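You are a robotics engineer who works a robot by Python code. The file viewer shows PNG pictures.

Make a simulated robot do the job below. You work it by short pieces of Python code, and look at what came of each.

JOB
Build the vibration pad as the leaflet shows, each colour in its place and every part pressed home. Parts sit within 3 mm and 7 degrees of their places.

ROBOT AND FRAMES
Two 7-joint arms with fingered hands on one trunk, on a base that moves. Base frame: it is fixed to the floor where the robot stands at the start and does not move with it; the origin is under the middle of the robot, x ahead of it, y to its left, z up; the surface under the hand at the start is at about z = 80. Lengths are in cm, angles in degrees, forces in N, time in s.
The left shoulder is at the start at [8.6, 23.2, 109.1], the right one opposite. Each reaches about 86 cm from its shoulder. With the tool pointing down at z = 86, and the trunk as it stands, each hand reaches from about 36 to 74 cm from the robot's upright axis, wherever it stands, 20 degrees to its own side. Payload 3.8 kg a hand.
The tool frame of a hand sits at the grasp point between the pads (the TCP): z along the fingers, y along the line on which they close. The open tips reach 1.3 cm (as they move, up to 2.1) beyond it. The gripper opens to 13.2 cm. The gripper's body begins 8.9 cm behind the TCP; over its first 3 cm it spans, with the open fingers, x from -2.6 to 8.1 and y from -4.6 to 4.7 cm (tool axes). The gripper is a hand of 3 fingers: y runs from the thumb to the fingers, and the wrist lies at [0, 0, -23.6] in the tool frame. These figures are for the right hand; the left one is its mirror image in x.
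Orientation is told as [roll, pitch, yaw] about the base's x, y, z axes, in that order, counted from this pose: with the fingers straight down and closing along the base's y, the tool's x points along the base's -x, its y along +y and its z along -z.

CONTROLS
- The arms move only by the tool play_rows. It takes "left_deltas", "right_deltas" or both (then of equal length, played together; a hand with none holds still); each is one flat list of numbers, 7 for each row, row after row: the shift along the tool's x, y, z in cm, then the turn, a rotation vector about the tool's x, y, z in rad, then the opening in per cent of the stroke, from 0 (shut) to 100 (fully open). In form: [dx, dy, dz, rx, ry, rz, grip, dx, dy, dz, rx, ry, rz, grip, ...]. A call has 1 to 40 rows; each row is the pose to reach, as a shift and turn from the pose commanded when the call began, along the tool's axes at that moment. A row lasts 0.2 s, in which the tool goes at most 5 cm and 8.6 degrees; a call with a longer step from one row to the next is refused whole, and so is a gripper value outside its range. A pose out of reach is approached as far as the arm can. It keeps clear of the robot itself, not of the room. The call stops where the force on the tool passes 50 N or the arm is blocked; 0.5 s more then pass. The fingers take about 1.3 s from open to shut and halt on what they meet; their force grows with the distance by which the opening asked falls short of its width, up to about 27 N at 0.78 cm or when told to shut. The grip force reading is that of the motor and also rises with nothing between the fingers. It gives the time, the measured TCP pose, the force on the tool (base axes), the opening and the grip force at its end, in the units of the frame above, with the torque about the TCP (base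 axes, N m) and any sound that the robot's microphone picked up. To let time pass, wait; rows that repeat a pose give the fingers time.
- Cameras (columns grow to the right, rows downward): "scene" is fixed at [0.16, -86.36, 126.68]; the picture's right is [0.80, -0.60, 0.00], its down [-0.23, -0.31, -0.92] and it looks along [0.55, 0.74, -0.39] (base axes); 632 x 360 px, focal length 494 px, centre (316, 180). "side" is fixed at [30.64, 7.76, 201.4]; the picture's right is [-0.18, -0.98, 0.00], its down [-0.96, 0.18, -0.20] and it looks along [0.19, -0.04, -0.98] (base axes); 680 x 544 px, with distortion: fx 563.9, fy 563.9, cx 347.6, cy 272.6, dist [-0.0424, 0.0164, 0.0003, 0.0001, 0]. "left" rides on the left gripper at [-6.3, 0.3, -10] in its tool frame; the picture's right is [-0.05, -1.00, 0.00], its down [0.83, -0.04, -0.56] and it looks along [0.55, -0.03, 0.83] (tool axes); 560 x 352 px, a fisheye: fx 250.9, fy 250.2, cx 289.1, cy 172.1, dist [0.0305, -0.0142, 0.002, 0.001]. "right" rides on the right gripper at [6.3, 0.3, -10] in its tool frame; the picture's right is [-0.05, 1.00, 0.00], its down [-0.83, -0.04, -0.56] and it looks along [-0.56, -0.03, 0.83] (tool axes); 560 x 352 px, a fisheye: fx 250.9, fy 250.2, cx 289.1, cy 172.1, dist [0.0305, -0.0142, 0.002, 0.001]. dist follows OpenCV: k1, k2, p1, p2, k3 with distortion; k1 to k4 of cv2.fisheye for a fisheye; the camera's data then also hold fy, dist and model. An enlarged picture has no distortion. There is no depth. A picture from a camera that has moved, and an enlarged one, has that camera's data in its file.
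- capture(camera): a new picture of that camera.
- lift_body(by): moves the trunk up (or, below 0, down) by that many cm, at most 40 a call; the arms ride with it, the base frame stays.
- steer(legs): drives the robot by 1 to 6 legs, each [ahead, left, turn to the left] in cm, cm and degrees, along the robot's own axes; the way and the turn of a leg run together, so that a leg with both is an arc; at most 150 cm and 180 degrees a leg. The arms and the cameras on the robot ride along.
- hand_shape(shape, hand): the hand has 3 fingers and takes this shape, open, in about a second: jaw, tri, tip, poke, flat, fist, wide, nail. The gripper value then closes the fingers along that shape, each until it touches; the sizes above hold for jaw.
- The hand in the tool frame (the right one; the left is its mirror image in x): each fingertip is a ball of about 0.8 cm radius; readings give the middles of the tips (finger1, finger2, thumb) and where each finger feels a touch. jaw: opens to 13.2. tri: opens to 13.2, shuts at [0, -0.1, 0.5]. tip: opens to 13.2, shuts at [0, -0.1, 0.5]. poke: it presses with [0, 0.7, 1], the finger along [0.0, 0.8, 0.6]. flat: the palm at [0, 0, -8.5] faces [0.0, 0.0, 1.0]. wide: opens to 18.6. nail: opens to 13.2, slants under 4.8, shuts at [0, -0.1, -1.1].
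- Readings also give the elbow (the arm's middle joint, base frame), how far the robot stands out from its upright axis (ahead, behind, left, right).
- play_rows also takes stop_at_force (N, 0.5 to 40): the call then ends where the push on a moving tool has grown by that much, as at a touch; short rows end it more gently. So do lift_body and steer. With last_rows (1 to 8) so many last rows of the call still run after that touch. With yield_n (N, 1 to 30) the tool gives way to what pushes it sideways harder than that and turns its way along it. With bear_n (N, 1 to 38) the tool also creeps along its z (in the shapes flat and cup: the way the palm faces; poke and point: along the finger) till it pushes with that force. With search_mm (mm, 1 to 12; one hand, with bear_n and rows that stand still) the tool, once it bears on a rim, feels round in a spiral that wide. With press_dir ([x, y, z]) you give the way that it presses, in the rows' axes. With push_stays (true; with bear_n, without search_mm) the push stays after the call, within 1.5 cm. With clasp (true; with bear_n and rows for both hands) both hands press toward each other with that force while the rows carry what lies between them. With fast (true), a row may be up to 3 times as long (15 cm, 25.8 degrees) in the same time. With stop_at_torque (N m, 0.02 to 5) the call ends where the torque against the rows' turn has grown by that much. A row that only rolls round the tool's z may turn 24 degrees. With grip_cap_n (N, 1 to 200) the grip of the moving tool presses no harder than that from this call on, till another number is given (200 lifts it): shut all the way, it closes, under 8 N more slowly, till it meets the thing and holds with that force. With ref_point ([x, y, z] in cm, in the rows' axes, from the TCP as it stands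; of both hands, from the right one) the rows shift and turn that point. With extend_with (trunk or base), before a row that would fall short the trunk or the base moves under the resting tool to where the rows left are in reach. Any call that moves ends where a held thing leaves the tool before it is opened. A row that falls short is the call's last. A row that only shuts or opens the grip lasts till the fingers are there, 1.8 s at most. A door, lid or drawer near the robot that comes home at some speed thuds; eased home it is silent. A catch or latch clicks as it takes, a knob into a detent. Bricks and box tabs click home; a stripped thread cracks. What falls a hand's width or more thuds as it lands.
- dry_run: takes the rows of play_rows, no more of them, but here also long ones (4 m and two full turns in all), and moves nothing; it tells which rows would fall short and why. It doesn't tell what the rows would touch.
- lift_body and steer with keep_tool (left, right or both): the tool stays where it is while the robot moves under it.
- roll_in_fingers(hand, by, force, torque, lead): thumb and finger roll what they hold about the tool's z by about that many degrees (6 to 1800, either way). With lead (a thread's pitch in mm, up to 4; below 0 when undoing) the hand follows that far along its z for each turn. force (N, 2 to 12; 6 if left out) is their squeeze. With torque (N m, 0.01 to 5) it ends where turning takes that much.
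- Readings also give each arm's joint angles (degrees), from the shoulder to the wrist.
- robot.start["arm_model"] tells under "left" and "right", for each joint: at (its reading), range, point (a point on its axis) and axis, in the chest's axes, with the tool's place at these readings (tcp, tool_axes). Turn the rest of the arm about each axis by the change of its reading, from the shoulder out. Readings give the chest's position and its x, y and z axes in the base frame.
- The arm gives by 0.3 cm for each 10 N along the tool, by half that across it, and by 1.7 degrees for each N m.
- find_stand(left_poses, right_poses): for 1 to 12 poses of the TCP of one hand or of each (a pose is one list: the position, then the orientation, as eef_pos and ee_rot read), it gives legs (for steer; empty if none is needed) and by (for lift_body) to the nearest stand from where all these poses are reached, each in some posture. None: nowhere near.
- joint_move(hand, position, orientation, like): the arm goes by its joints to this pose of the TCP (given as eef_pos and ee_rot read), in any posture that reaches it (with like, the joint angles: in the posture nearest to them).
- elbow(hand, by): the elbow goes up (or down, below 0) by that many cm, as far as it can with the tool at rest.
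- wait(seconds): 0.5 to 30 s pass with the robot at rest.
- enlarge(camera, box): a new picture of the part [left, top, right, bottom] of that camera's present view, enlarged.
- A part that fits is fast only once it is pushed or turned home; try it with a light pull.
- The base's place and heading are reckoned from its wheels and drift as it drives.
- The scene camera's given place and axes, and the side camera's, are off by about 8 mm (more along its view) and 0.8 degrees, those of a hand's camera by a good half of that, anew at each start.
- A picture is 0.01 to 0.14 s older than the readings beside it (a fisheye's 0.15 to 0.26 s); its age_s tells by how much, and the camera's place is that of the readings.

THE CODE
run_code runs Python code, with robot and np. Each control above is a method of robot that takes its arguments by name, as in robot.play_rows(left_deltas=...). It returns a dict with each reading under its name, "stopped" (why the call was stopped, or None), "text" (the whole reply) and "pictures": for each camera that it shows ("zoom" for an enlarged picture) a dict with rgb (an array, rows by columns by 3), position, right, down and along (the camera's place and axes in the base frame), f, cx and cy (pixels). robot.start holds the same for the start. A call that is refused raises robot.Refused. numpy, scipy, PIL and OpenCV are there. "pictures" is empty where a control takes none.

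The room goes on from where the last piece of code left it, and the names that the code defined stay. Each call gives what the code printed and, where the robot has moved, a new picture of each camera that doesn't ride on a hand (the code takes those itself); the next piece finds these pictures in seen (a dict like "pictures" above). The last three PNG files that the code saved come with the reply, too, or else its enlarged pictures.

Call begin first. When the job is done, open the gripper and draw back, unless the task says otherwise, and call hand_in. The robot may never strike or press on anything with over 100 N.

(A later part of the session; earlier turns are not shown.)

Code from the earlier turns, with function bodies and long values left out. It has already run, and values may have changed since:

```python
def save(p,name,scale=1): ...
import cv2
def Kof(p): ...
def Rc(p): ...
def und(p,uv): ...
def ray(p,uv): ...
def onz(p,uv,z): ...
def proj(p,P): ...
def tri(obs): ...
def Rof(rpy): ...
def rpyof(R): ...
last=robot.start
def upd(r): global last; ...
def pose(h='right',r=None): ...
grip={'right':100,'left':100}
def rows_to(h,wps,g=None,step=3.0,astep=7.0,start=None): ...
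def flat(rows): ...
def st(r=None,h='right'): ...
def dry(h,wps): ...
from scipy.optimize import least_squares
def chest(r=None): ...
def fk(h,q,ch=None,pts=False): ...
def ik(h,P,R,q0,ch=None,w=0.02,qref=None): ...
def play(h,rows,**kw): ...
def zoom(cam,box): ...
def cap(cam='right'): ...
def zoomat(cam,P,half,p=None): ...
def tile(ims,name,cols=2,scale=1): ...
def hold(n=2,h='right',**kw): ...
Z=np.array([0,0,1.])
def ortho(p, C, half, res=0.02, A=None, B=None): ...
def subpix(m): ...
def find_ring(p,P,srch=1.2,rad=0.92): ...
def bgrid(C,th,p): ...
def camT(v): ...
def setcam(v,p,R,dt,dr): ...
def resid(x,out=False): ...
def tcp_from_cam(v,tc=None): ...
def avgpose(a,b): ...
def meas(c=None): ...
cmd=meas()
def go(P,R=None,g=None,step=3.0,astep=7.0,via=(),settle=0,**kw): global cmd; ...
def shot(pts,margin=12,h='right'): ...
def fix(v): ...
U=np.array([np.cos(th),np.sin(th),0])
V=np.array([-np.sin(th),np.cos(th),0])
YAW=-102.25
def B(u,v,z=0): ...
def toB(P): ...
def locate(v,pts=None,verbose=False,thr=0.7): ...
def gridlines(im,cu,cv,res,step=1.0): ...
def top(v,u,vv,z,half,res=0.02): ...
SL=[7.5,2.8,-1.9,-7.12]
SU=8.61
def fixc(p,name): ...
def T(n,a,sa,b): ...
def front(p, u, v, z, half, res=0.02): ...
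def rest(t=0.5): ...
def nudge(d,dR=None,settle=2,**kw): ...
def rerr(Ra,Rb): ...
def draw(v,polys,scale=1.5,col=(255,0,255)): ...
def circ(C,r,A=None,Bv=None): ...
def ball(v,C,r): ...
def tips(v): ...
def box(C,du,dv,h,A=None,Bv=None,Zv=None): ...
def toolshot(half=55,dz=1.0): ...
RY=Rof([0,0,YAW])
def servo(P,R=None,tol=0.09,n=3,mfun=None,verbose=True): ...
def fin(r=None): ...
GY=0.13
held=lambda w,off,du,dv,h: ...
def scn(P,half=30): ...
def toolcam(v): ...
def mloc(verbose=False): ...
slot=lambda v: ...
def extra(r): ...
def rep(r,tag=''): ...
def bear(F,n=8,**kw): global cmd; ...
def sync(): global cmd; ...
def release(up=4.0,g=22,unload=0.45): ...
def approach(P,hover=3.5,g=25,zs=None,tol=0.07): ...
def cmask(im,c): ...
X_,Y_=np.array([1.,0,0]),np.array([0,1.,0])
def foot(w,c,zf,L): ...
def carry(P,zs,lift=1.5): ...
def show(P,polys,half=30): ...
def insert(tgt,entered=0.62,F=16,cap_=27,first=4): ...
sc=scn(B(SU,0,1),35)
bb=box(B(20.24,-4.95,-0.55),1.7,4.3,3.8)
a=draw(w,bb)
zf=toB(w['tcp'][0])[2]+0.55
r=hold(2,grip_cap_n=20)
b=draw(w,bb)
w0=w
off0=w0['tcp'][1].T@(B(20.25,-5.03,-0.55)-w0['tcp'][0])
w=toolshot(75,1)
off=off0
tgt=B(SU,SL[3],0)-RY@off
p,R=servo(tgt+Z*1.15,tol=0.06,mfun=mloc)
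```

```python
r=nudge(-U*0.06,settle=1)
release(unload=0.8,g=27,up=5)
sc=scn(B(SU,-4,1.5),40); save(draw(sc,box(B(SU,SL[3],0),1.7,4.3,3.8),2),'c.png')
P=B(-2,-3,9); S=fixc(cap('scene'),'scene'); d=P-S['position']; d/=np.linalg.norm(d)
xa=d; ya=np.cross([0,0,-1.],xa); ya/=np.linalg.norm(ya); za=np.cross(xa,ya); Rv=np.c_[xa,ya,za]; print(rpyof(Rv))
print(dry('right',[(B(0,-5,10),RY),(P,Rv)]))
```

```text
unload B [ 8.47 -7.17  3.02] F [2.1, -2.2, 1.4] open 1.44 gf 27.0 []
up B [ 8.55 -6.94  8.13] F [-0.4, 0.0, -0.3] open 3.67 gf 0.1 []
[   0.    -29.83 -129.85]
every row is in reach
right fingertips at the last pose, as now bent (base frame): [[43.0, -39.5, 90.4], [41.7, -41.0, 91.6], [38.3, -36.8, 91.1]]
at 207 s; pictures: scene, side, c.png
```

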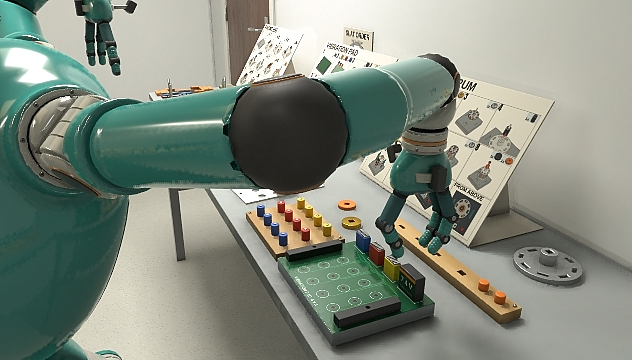

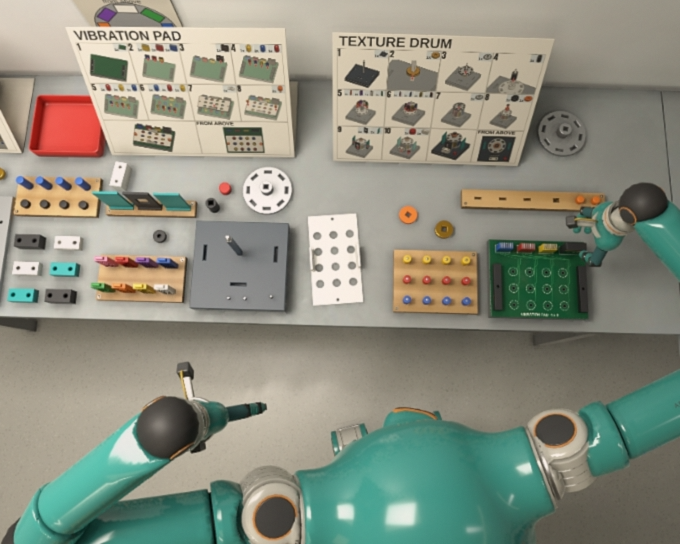

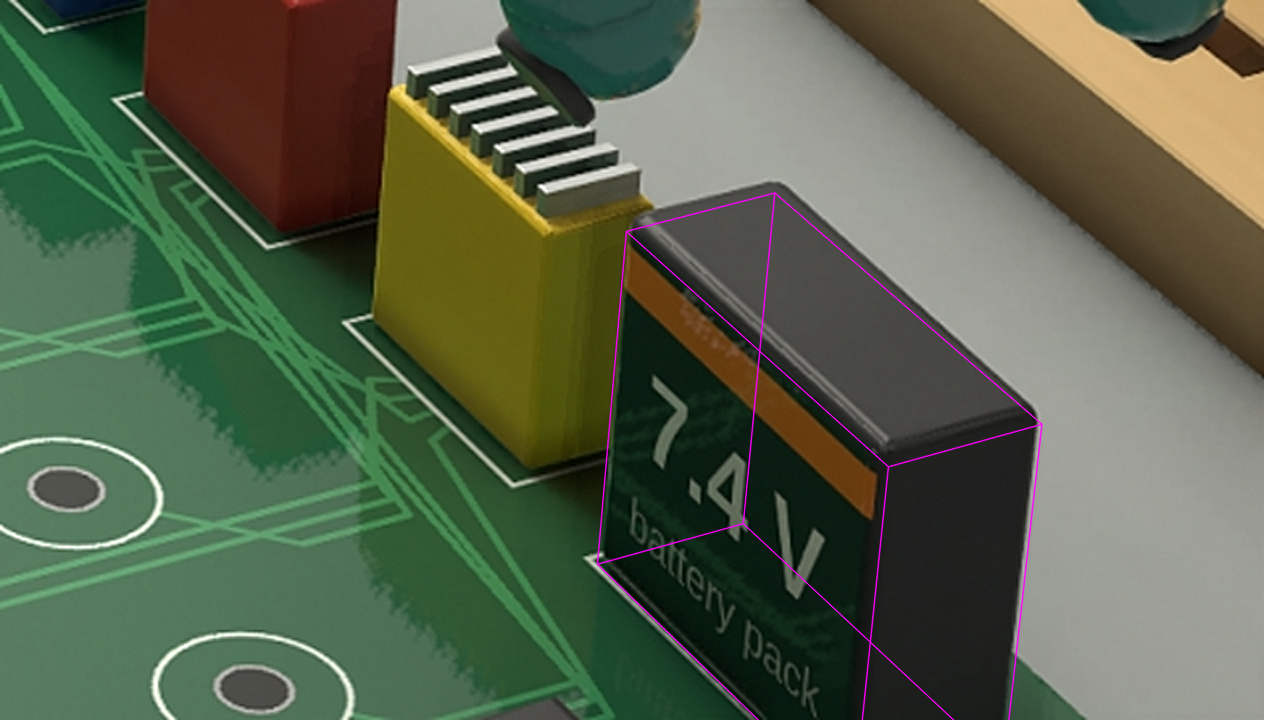

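```python
r=go(P,Rv,via=[(B(4,-5,11),RY)],g=7,settle=3); rest()
ims=[]
for g in (7,15):
    grip['right']=g; hold(3); p,R=meas(); sc=scn(p-R[:,2]*2.5,70)
    im,_=ortho(sc,p-R[:,2]*2.5,(6.5,4.5),0.015,A=R[:,1],B=R[:,2]); H,W=im.shape[:2]
    for y in range(-6,7): x=int(W//2+y/0.015); cv2.line(im,(x,0),(x,H),(255,0,255),1); cv2.putText(im,str(y),(x+2,14),0,0.5,(255,255,0),1)
    for z in range(-6,3): yy=int(H//2+(z+2.5)/0.015); cv2.line(im,(0,yy),(W,yy),(255,0,255),1); cv2.putText(im,str(z),(2,yy-2),0,0.5,(255,255,0),1)
    ims.append(im); print(last['right_opening'],last['right_fingertips'])
tile(ims,'a.png',2,0.9)
r=go(B(0,0,10),RY,settle=1)
```

```text
0.89 [[1.14, 1.29, 0.48], [-1.23, 1.15, 0.51], [0.01, -1.42, 0.38]]
1.91 [[1.25, 1.85, 0.49], [-1.21, 1.85, 0.54], [-0.03, -1.95, 0.37]]
at 214 s; pictures: scene, side, a.png
```

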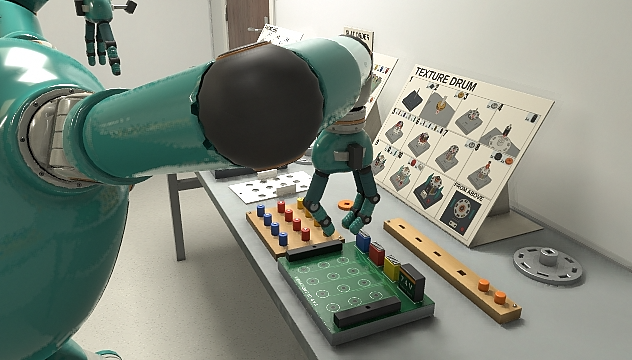

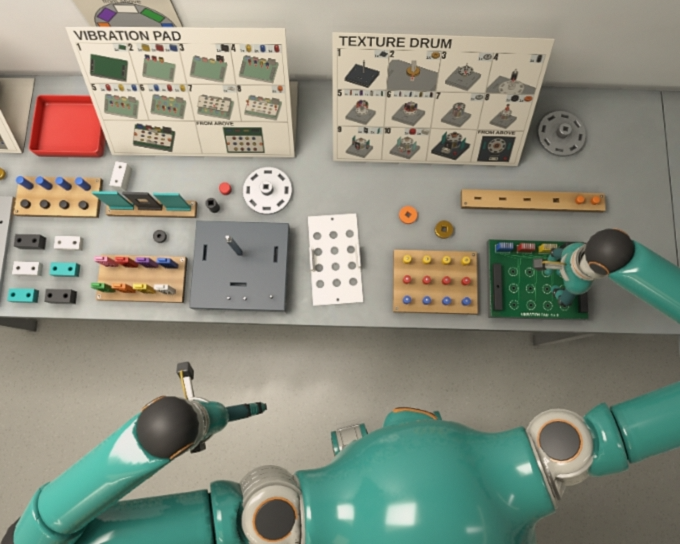

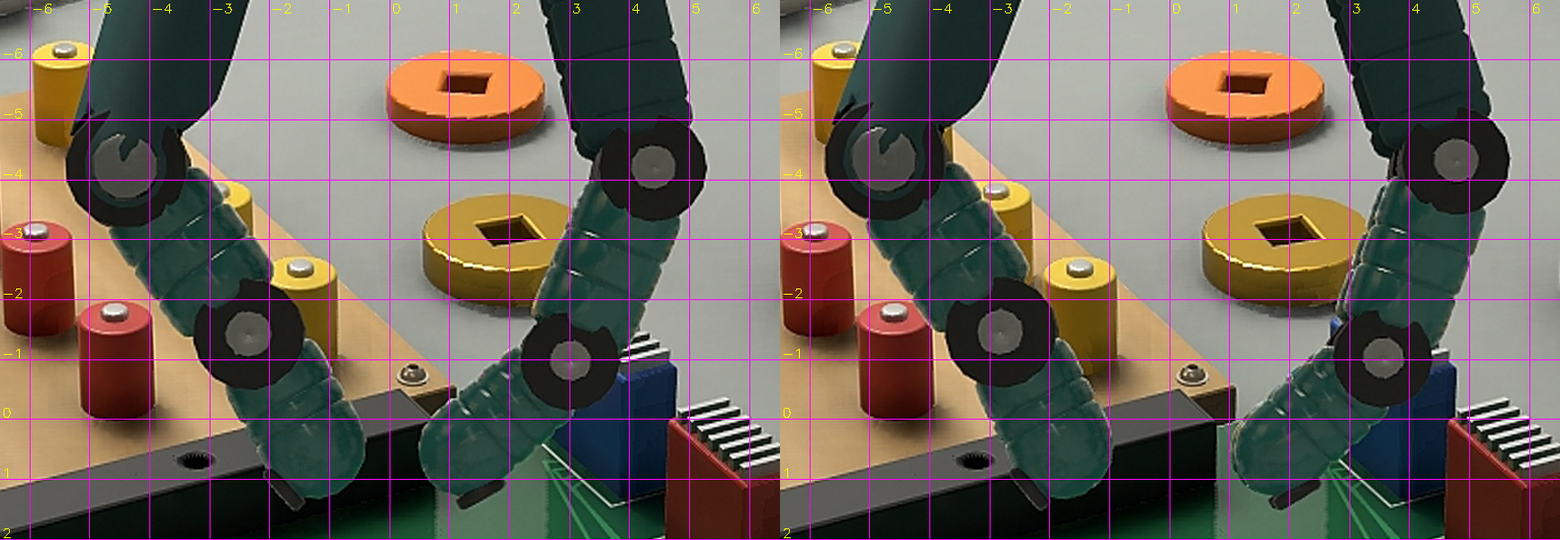

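```python
TR={}
for c,u in (('B',-3.2),('R',1.2),('Y',5.6)):
    for j in range(4): TR[(c,j)]=np.array([u,28.38-4.2*j])
tv=[]
for v in (19,25):
    r=go(B(1.2,v,9),RY,g=50,settle=2); rest(); print(r['right_joint angles'])
    tv.append(shot([B(8,v+8,1.4),B(-6,v+8,1.4),B(8,v-7,-0.5),B(-6,v-7,-0.5)],3))
def cyl(C,r,h): return [circ(C,r),circ(C+Z*h,r)]
polys=sum([cyl(B(*TR[k],-0.55),0.7,1.9) for k in TR],[])
tile([draw(w,polys,1.5) for w in tv],'a.png')
def caps(o):
    t=(o-0.9)/1.0; L=[]
    a,b,c=np.array([0,-1.35-.55*t,.4]),np.array([0,-2.35-.5*t,-1.4]),np.array([0,-4.4-.35*t,-4.2]); L+=[(a,b,.92),(b,c,.95)]
    for x in (1.2,-1.2):
        a,b,c=np.array([x,1.27+.53*t,.5]),np.array([x,3+.55*t,-1]),np.array([x,4.4+.4*t,-4.2]); L+=[(a,b,.8),(b,c,.85)]
    S=np.linspace(0,1,12)[:,None]
    return np.vstack([a+(b-a)*S for a,b,r in L]),np.repeat([r for a,b,r in L],12)
def clear(uv,zt,yaw,o,cyls,boxes,my=0.3):
    R=Rof([0,0,yaw]); p=B(*uv,zt)-R@[0,my,0]; pts,rad=caps(o); Q=toB(p+pts@R.T); d=[9]
    for (u,v,top,r) in cyls: d.append((np.hypot(np.maximum(np.hypot(Q[:,0]-u,Q[:,1]-v)-r,0),np.maximum(Q[:,2]-top,0))-rad).min())
    for (u,v,du,dv,top) in boxes: d.append((np.linalg.norm(np.maximum(np.c_[abs(Q[:,0]-u)-du/2,abs(Q[:,1]-v)-dv/2,Q[:,2]-top],0),axis=1)-rad).min())
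    return min(d)
BOX=[(SU,v,1.3,2.85,3.05) for v in SL[:3]]+[(SU,SL[3],1.8,4.3,4.0),(0,9.1,10,1.6,1.5),(0,-9.1,10,1.6,1.5)]
guv=lambda i,j:(3.6*(1-i),3.6*(1.5-j))
placed=[]; yaws=np.arange(-150,-40,15)+YAW+105
print(yaws)
for i,j in [(0,3),(0,2),(0,1),(0,0),(1,0),(1,1),(1,2),(1,3),(2,0),(2,1),(2,2),(2,3)]:
    print(i,j,np.array([clear(guv(i,j),1.7,y,1.5,placed,BOX) for y in yaws])); placed.append((*guv(i,j),1.95,0.7))
print('tray',np.array([clear(TR[('R',1)],1.15,y,1.6,[(*TR[k],1.4,.7) for k in TR if k!=('R',1)],[]) for y in yaws]))
```

```text
[108.8, 73.7, -65.2, 122.8, 101.7, -93.4, 87.5]
[111.6, 62.0, -66.4, 117.1, 99.9, -94.6, 93.4]
[-147.25 -132.25 -117.25 -102.25  -87.25  -72.25  -57.25  -42.25]
0 3 [-0.14 -0.45 -0.51 -0.34 -0.51 -0.32  0.41  0.07]
0 2 [-0.12  0.11  0.07  0.25  0.07  0.11  0.38  0.32]
0 1 [-0.12  0.12  0.07  0.25  0.07  0.11  0.37  0.32]
0 0 [-0.12  0.26  0.14  0.25  0.41  0.1  -0.1  -0.17]
1 0 [-0.12 -0.49 -0.37  0.12 -0.37 -0.49 -0.12 -0.17]
1 1 [-0.12 -0.49 -0.37  0.12 -0.37 -0.49 -0.12 -0.49]
1 2 [-0.12 -0.49 -0.37  0.12 -0.37 -0.49 -0.12 -0.49]
1 3 [-0.12 -0.49 -0.37  0.12 -0.37 -0.49 -0.12 -0.49]
2 0 [-0.12 -0.49 -0.37  0.12 -0.37 -0.49 -0.12 -0.17]
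2 1 [-0.12 -0.49 -0.37  0.12 -0.37 -0.49 -0.12 -0.49]
2 2 [-0.12 -0.49 -0.37  0.12 -0.37 -0.49 -0.12 -0.49]
2 3 [-0.12 -0.49 -0.37  0.12 -0.37 -0.49 -0.12 -0.49]
tray [ 0.36  0.07  0.03  0.24  0.03  0.07  0.36 -0.07]
at 218 s; pictures: scene, side, a.png
```

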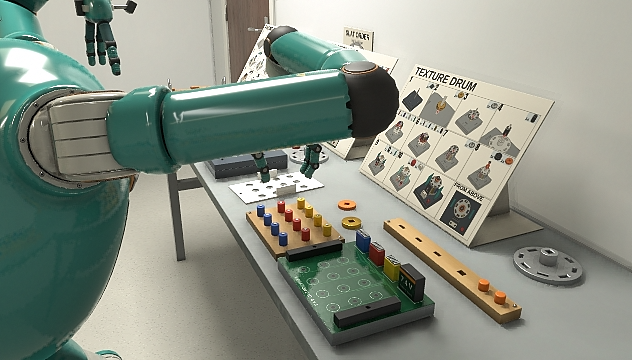

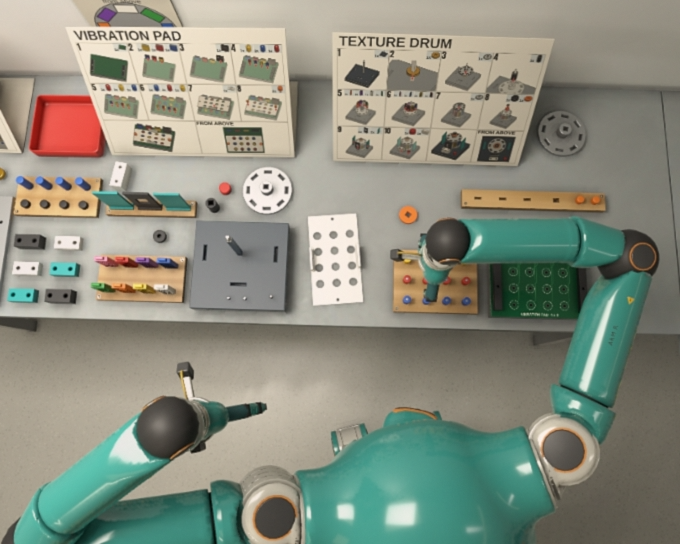

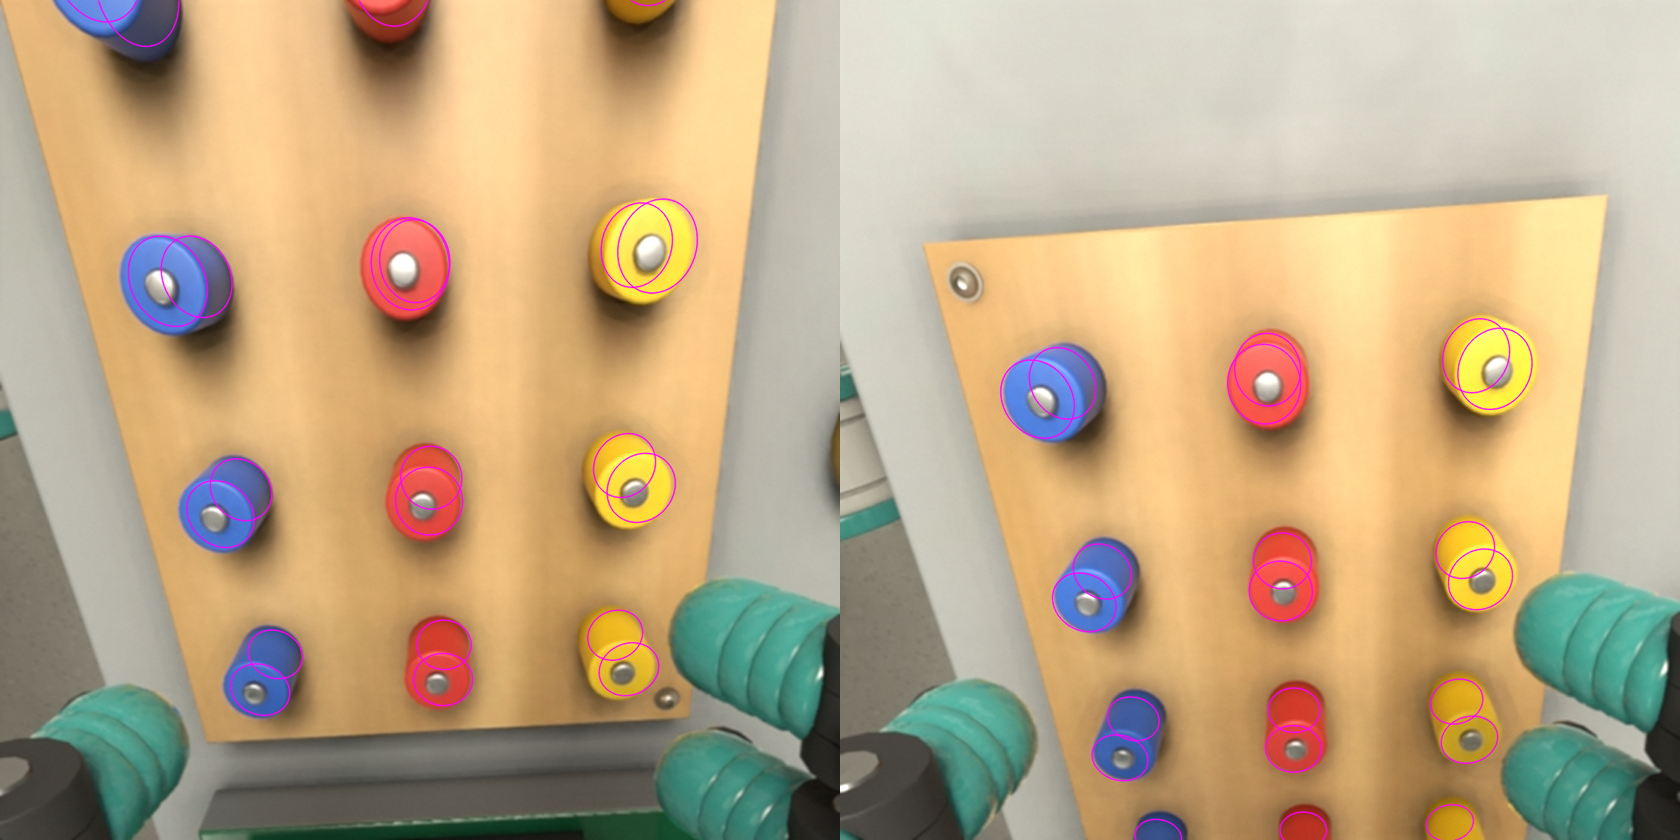

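```python
MR=0.76; MY=0.33; TZ=-0.58; MH=1.95
for k in TR: TR[k]=TR[k]+[-0.05,-0.03]
def nub(w,P,rad=0.9):
    # centre of the silver cap, on the plane through P (frame of w)
    im,PP=ortho(w,P,rad,0.01,A=Y_,B=-X_); h=cv2.cvtColor(im,cv2.COLOR_RGB2HSV)
    m=cv2.morphologyEx(((h[...,1]<75)&(h[...,2]>55)).astype(np.uint8),cv2.MORPH_CLOSE,np.ones((5,5)))
    m=cv2.morphologyEx(m,cv2.MORPH_OPEN,np.ones((11,11)))
    n,lab,stt,cen=cv2.connectedComponentsWithStats(m); best=None
    for i in range(1,n):
        if 900<stt[i,4]<4500 and 0.65<stt[i,2]/stt[i,3]<1.5:
            d=np.hypot(*(cen[i]-im.shape[0]//2))
            if best is None or d<best[0]: best=(d,cen[i],stt[i,4])
    if best is None: return None
    c=(best[1]-im.shape[0]//2)*0.01
    return P+Y_*c[0]-X_*c[1]
def mtop(k): return B(*TR[k],TZ+MH+0.08)
def mpick_pose(k): return B(*TR[k],TZ+MH)-RY@[0,MY,0]+Z*0.0
k=('B',3)
approach(mpick_pose(k),g=13,hover=2.6,zs=5.5)
w=toolshot(45,1); q=nub(fix(w),mtop(k)); print(toB(q),toB(mtop(k)), w['tcp'][1].T@(q-w['tcp'][0]))
save(draw(w,cyl(B(*TR[k],TZ),MR,MH)+[circ(q,0.26)]),'a.png')
```

```text
servo err [ 0.01 -0.07  0.05] [ 0.13 -0.14  0.12]
  servo err [-0.05  0.03  0.02] [ 0.16 -0.14  0.08]
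[-3.15 15.69  1.45] [-3.25 15.75  1.45] [-0.03  0.38 -0.1 ]
at 223 s; pictures: scene, side, a.png
```

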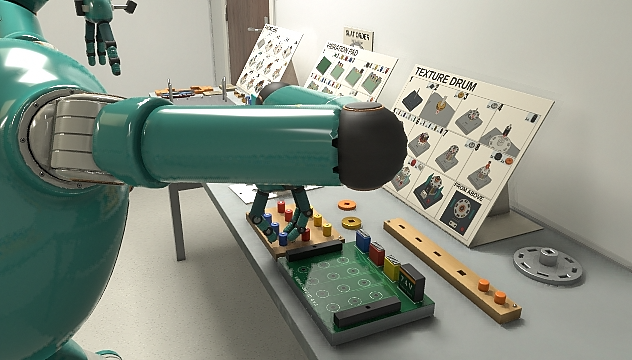

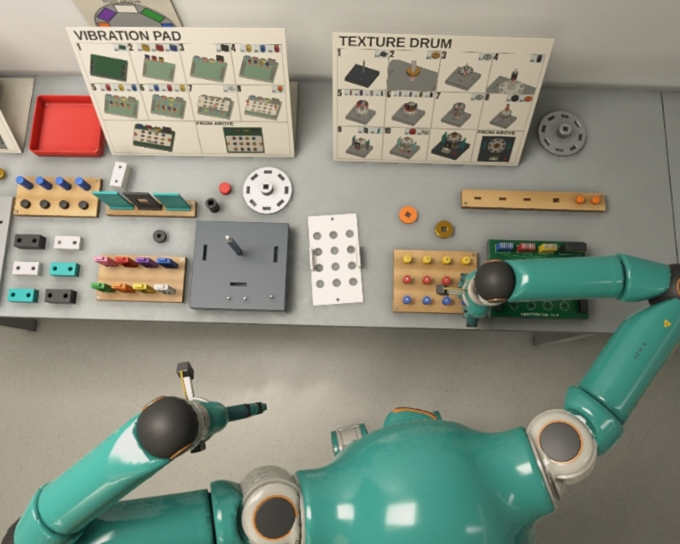

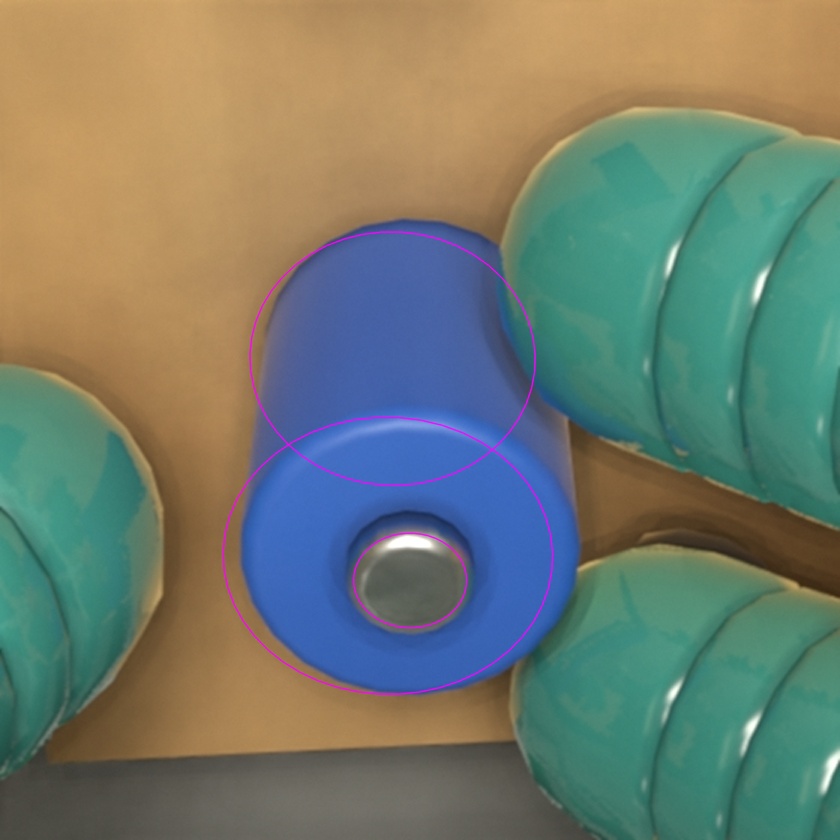

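```python
def cylfit(w,c,zf,H=2.0,r=0.775,y0=0.35,dbg=False,x0=0.):
    # in tool frame: foot (x,y,zf), top (x,y,zf-H)
    cam=toolcam(w); m=cmask(w['rgb'],c)
    def hull(x):
        P=np.vstack([circ(np.array([x[0],x[1],zf-0.06]),r,X_,Y_),circ(np.array([x[0],x[1],zf]),r-0.06,X_,Y_),circ(np.array([x[2],x[3],zf-H+0.08]),r,X_,Y_),circ(np.array([x[2],x[3],zf-H]),r-0.08,X_,Y_)])
        return cv2.convexHull(proj(cam,P).astype(np.float32))
    x=np.array([x0,y0,x0,y0]); roi=np.zeros_like(m); cv2.fillConvexPoly(roi,hull(x).astype(np.int32),1); 
    pxcm=cam['f']/11.5
    n,lab,stt,_=cv2.connectedComponentsWithStats(m); i=max(range(1,n),key=lambda i:((lab==i)&(roi>0)).sum()); m=(lab==i).astype(np.uint8)
    cs,_=cv2.findContours(m,cv2.RETR_EXTERNAL,cv2.CHAIN_APPROX_NONE); pts=max(cs,key=len)[::3,0].astype(float)+0.5
    keep=np.ones(len(pts),bool)
    for t,rr in zip(last['right_fingertips'],(0.88,0.88,0.98)):
        t=np.array(t); d=ray(cam,pts); v=t-cam['position']; dist=np.linalg.norm(np.cross(d,v),axis=1)
        front=proj(cam,t)[0][1]<proj(cam,[0,y0,zf-H])[0][1]+0.3*pxcm
        if front: keep&=dist>rr
    pts=pts[keep]
    def f(x):
        h=hull(x); return np.r_[np.array([cv2.pointPolygonTest(h,(float(a),float(b)),True) for a,b in pts])-0.5,(x[:2]-x[2:])*3]
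    for sc_ in (6,1.5):
        s=least_squares(f,x,loss='cauchy',f_scale=sc_,diff_step=None,x_scale=0.1,jac=lambda x:np.array([(f(x+e)-f(x-e))/0.01 for e in np.eye(4)*0.005]).T); x=s.x
    rms=np.median(abs(s.fun)); 
    im=w['rgb'].copy(); cv2.polylines(im,[hull(x).astype(np.int32)],True,(255,0,255),1)
    for a,b in pts: im[int(b),int(a)]=(255,255,255)
    w['dbg']=im
    print('  cyl foot',x[:2],'top',x[2:],'tilt',np.degrees((x[2:]-x[:2])/H),'med',round(rms,2),len(pts))
    return np.array([x[0],x[1],zf]),np.array([x[2],x[3],zf-H])
MH=2.0
zf=toB(w['tcp'][0])[2]-TZ; print(zf)
cylfit(w,'B',zf); a=w['dbg']
grip['right']=0; r=hold(2,grip_cap_n=12); rep(r); print(r.get('right_touch'),r['right_fingertips'])
w=toolshot(45,1); cylfit(w,'B',zf); tile([a,w['dbg']],'a.png',2,1.3)
```

```text
1.9274956951921656
  cyl foot [0.12 0.52] top [0.03 0.38] tilt [-2.76 -4.  ] med 0.64 230
 B [-3.55 15.7   1.3 ] F [0.34, -0.04, -0.02] open 0.84 gf 11.8 []
[[0.68, 0.77, 0.39], [-0.66, 0.81, 0.35], [0.03, -0.57, 0.3]] [[1.2, 1.06, 0.41], [-1.19, 1.1, 0.38], [-0.04, -1.13, 0.32]]
  cyl foot [0.2  0.48] top [-0.    0.35] tilt [-5.7  -3.54] med 0.6 146
at 224 s; pictures: scene, side, a.png
```

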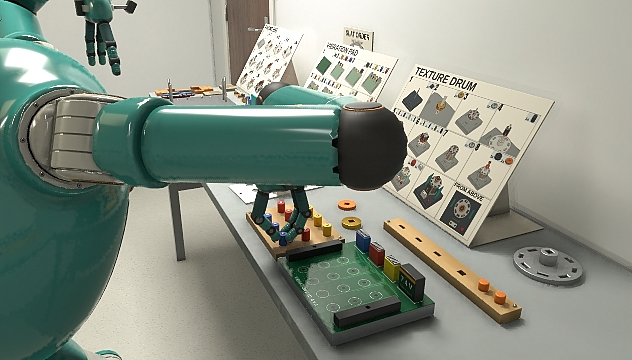

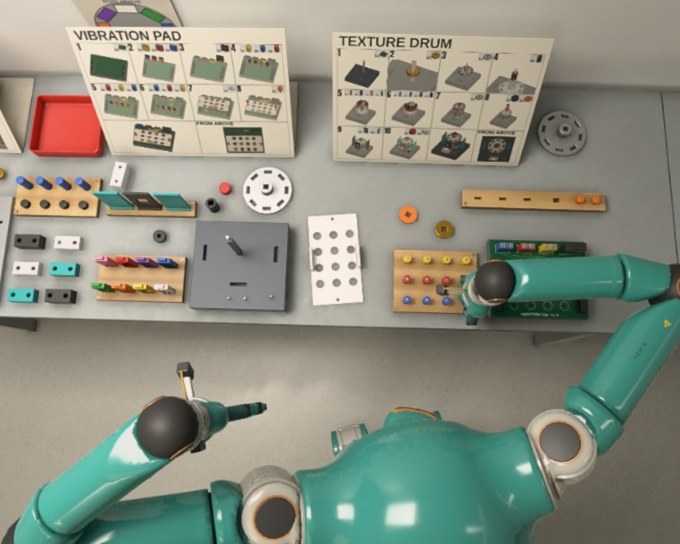

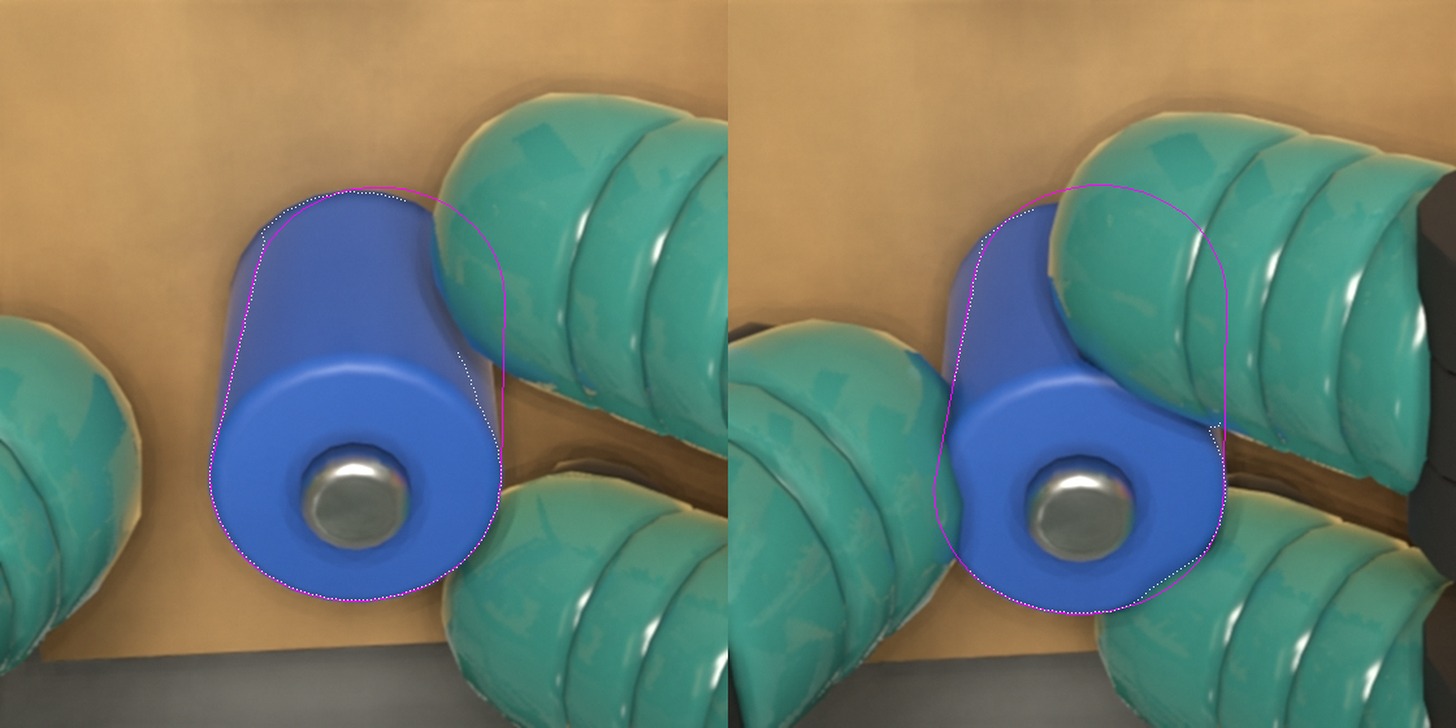

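```python
def carry(P,zs,lift=1.5,R=None):
    R=RY if R is None else R
    r=nudge(Z*lift,step=0.5,settle=0,stop_at_force=10); rep(r,'lift')
    if r['stopped']: raise RuntimeError('lift stopped')
    c=toB(cmd[0]); b=toB(P)
    r=go(P,R,via=[(B(c[0],c[1],zs),None),(B(b[0],b[1],zs),R)],step=2.2,settle=2); rest(); rep(r,'carry')
    if r['stopped']: raise RuntimeError('carry stopped')
R45=Rof([0,0,YAW+45]); ij=(0,3); H_=B(*guv(*ij),0)
carry(H_-R45@[0,0.35,0]+Z*4.0,7.5,R=R45)
w=toolshot(45,1); q=nub(toolcam(w),np.array([0,.35,zf-MH-0.17])); print(q); cylfit(w,'B',zf)
p,R=mloc(True); sc=scn(H_+Z*2,25)
off=np.array([q[0],q[1],zf])
polys=cyl(p+R@off,MR,MH)+cyl(p+R@off-Z*0.8,0.25,0.8)
save(w['dbg'],'b.png',1.3); save(draw(sc,polys,2),'a.png')
```

```text
lift B [-3.72 15.66  2.76] F [0.3, 0.4, -0.2] open 0.8 gf 12.1 []
carry B [ 3.38 -5.8   3.91] F [-0.05, -0.01, -0.36] open 0.79 gf 12.9 []
[ 0.03  0.39 -0.24]
  cyl foot [0.25 0.54] top [-0.01  0.36] tilt [-7.2  -5.17] med 1.31 159
locate n 6 corr [ 0.   -0.02 -0.01] [-0.04  0.04  0.08] rms 0.21
at 230 s; pictures: scene, side, b.png, a.png
```

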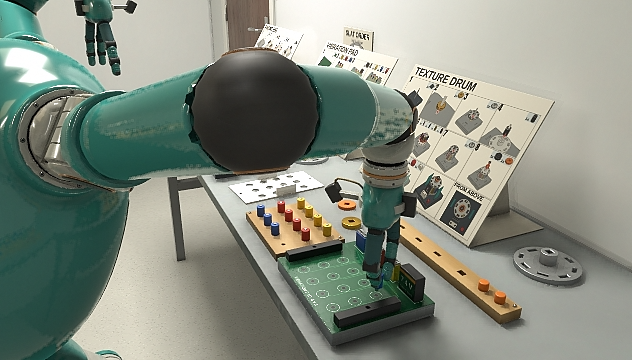

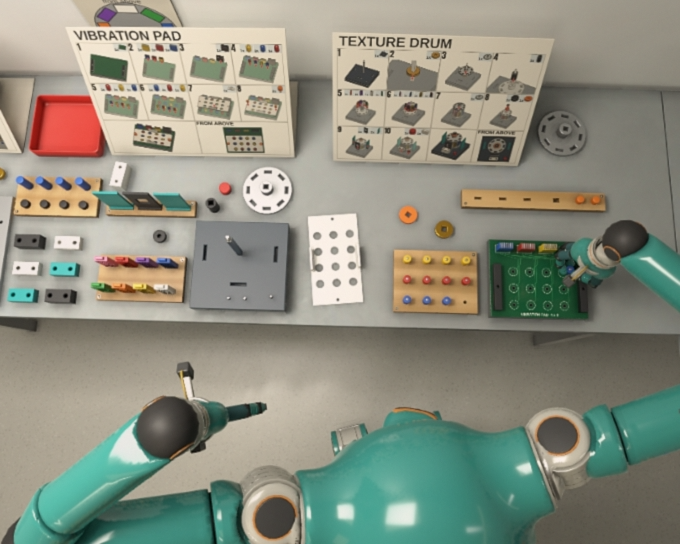

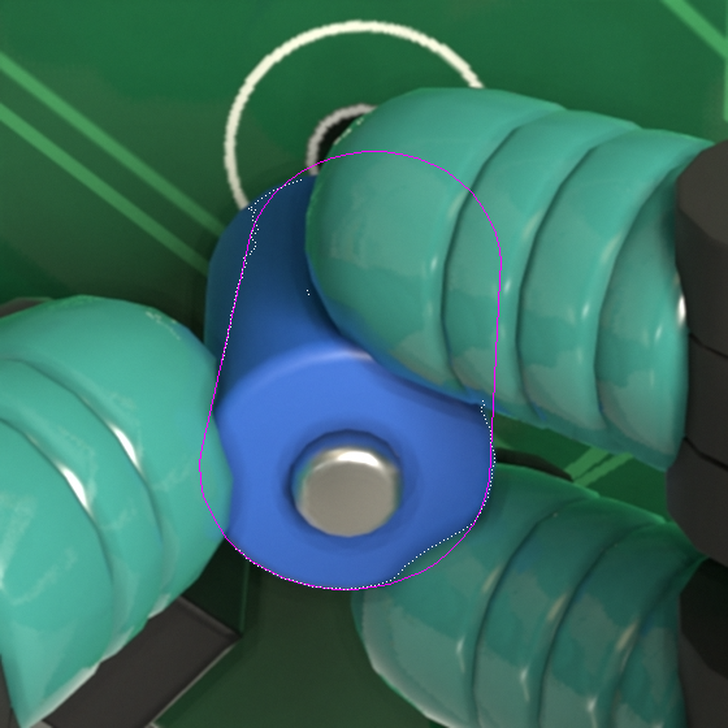

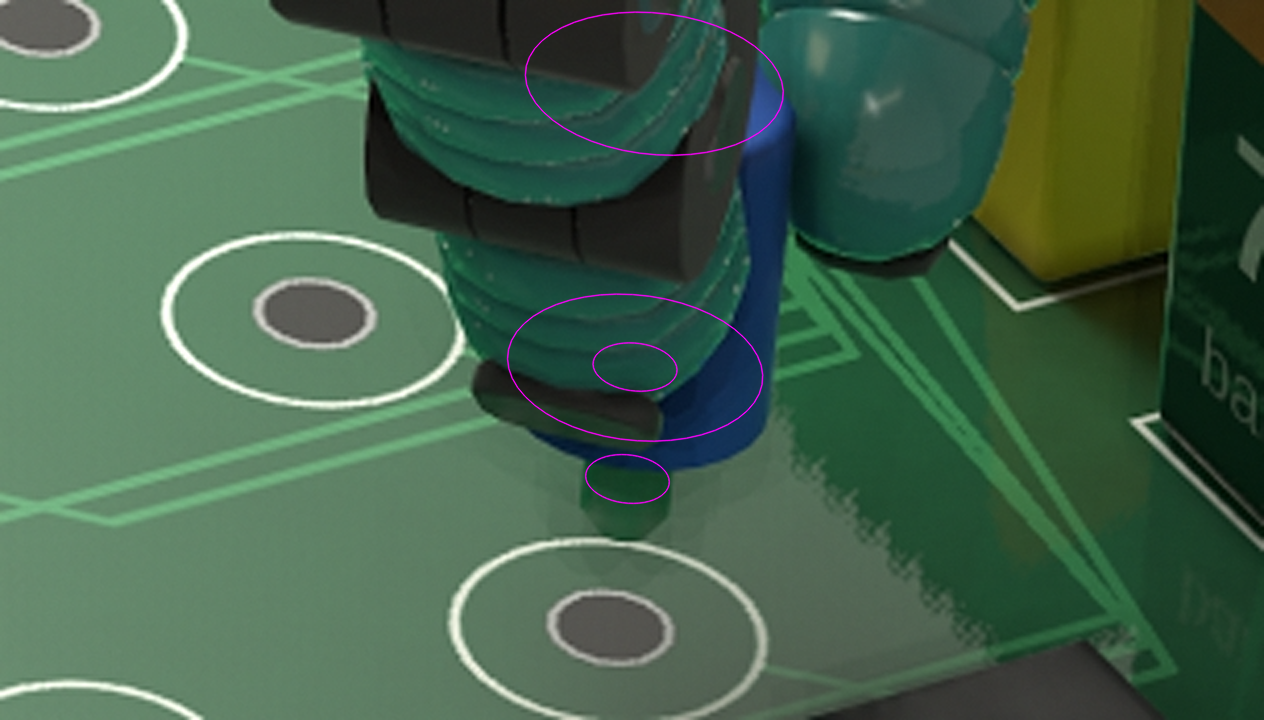

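```python
from scipy.ndimage import map_coordinates,gaussian_filter
def footfit(w,zf,c0,r=0.775,a0=-98,a1=-20):
    res=0.01; C=np.array([c0[0],c0[1],zf-0.04]); im,_=ortho(toolcam(w),C,1.3,res,A=Y_,B=-X_); n=im.shape[0]//2
    lab=gaussian_filter(cv2.cvtColor(im,cv2.COLOR_RGB2LAB).astype(float),(1.2,1.2,0))*[0.4,1,1]
    an=np.radians(np.linspace(a0,a1,40)); best=[]
    def score(dx,dy):
        o=[]
        for rr in (r-0.025,r+0.025):
            x=dx+rr*np.cos(an); y=dy+rr*np.sin(an)
            o.append(np.stack([map_coordinates(lab[...,k],[n-x/res,n+y/res],order=1) for k in range(3)],1))
        return np.sqrt(np.linalg.norm(o[0]-o[1],axis=1)).mean()
    g=np.arange(-0.3,0.301,0.015); S=np.array([[score(dx,dy) for dy in g] for dx in g]); i,j=np.unravel_index(S.argmax(),S.shape)
    dx,dy=g[i],g[j]; cv2.circle(im,(int(n+dy/res),int(n-dx/res)),int(r/res),(255,0,255),1); w['fdbg']=im
    return np.array([c0[0]+dx,c0[1]+dy,zf])
ft=footfit(w,zf,q); print(ft,q); save(w['fdbg'],'b.png',2)
def pegtip(ft,q,L=0.8): d=(ft-q); return ft+d*(L/d[2])
pt=pegtip(ft,q); off=np.array([pt[0],pt[1],zf]); print(off)
tgt=H_-R45@off
go(tgt+Z*1.35,R45,step=1,settle=2,stop_at_force=4); rest()
p,R=servo(tgt+Z*1.2,R45,tol=0.06,mfun=mloc)
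show(H_,cyl(p+R@ft,MR,MH)+cyl(p+R@off-Z*0.8,0.25,0.8),22)
```

```text
[0.11 0.3  1.93] [ 0.03  0.39 -0.24]
[0.13 0.26 1.93]
  servo err [ 0.05  0.15 -0.08] [ 0.25 -0.46  0.28]
  servo err [0.06 0.05 0.11] [-0.17 -0.14 -0.18]
at 232 s; pictures: scene, side, b.png, a.png
```

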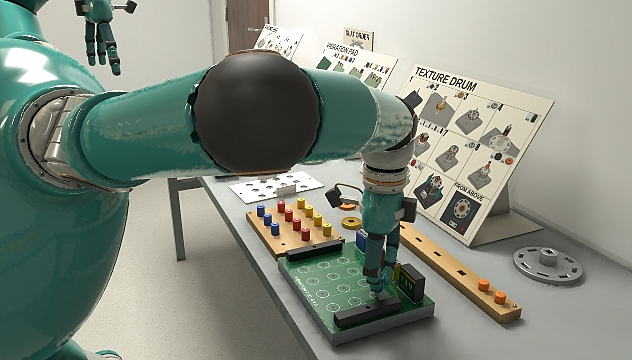

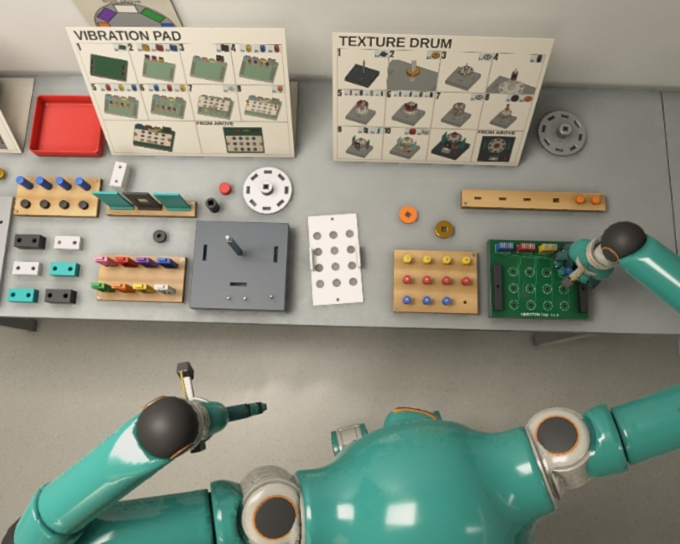

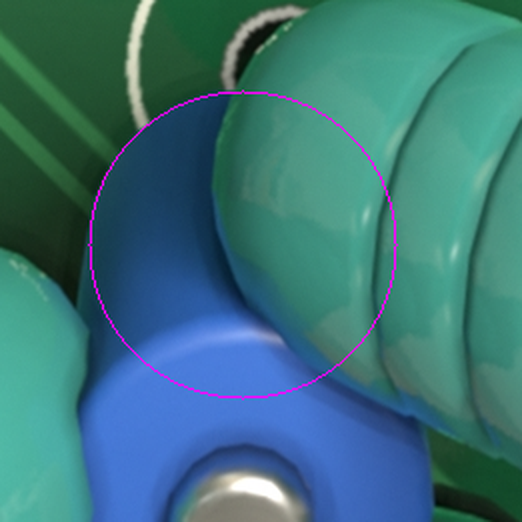

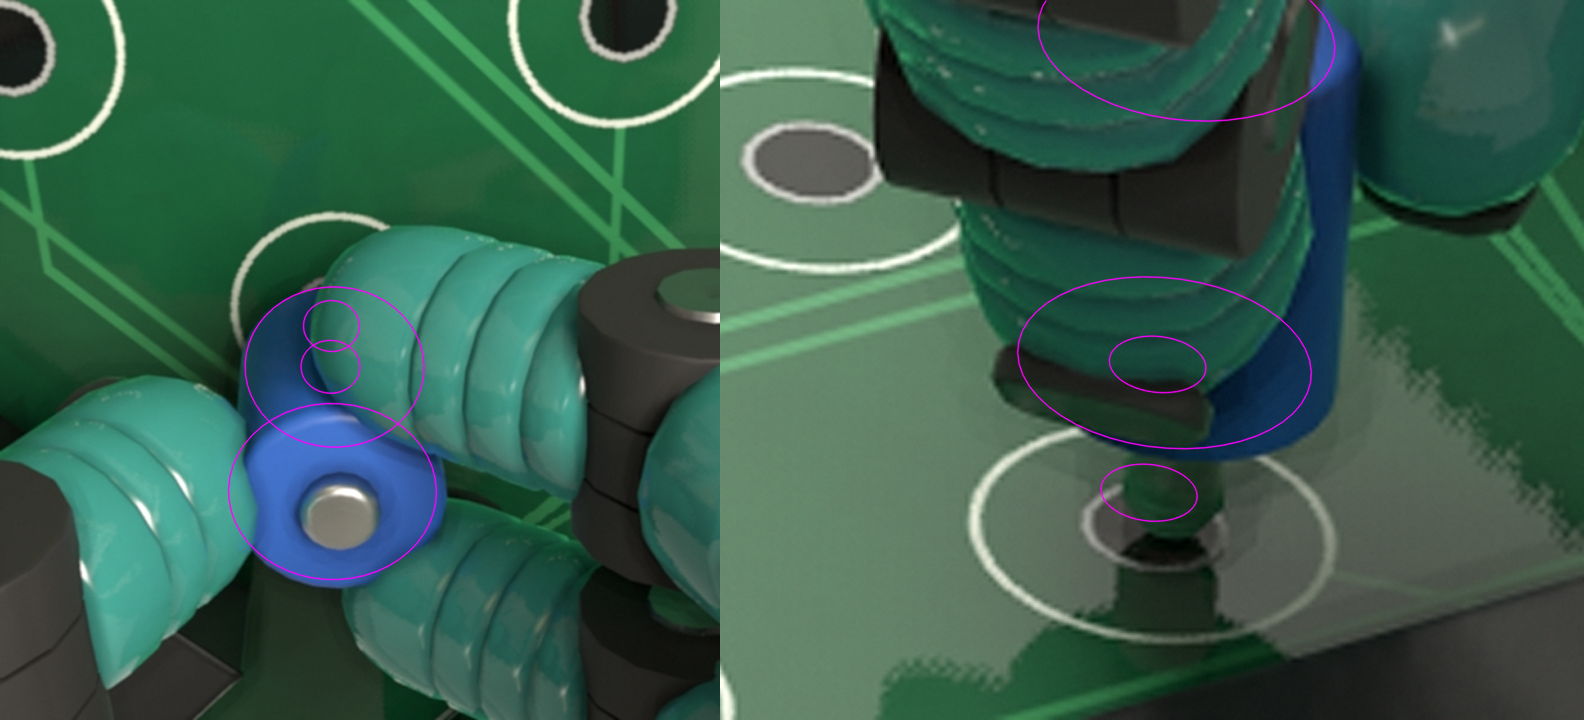

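```python
zf2=zf+0.17; ft=footfit(w,zf2,q); print(ft); pt=pegtip(ft,q); off=np.array([pt[0],pt[1],zf2]); print(off)
tgt=H_-R45@off
p,R=servo(tgt+Z*1.1,R45,tol=0.06,mfun=mloc)
def insert(tgt,entered=0.62,F=16,cap_=27,first=4,tgt2=None,nfeel=8):
    r=bear(first,nfeel); rep(r,'feel')
    p,R=mloc(); d=p-tgt; print('  rel',np.array([d@U,d@V,d[2]]))
    if d[2]>entered: print('NOT ENTERED'); return False
    d=p-(tgt if tgt2 is None else tgt2); e=-(d-Z*d[2])
    r=nudge(e,settle=1,grip_cap_n=cap_); rep(r,'centre')
    r=bear(F,12); rep(r,'press'); snap='snap' in r['text'] or 'click' in r['text']
    p,R=mloc(); d=p-tgt; print('  rel',np.array([d@U,d@V,d[2]]),'snap',snap)
    return snap
ok=insert(tgt,F=13,tgt2=H_-R45@np.array([q[0],q[1],zf2]),cap_=22)
show(H_,cyl(H_,MR,2.17),22)
```

```text
[0.02 0.27 2.1 ]
[0.01 0.23 2.1 ]
  servo err [-0.    0.16  0.18] [-0.17 -0.14 -0.18]
  servo err [-0.09 -0.06 -0.12] [-0.15 -0.14 -0.21]
  servo err [-0.04  0.07  0.06] [-0.17 -0.09 -0.13]
  servo err [ 0.05 -0.01 -0.11] [-0.13 -0.17 -0.2 ]
feel B [ 3.44 -5.6   2.75] F [0.01, -0.38, 1.61] open 0.8 gf 12.0 []
  rel [-0.05  0.01  0.68]
NOT ENTERED
at 238 s; pictures: scene, side, a.png
```

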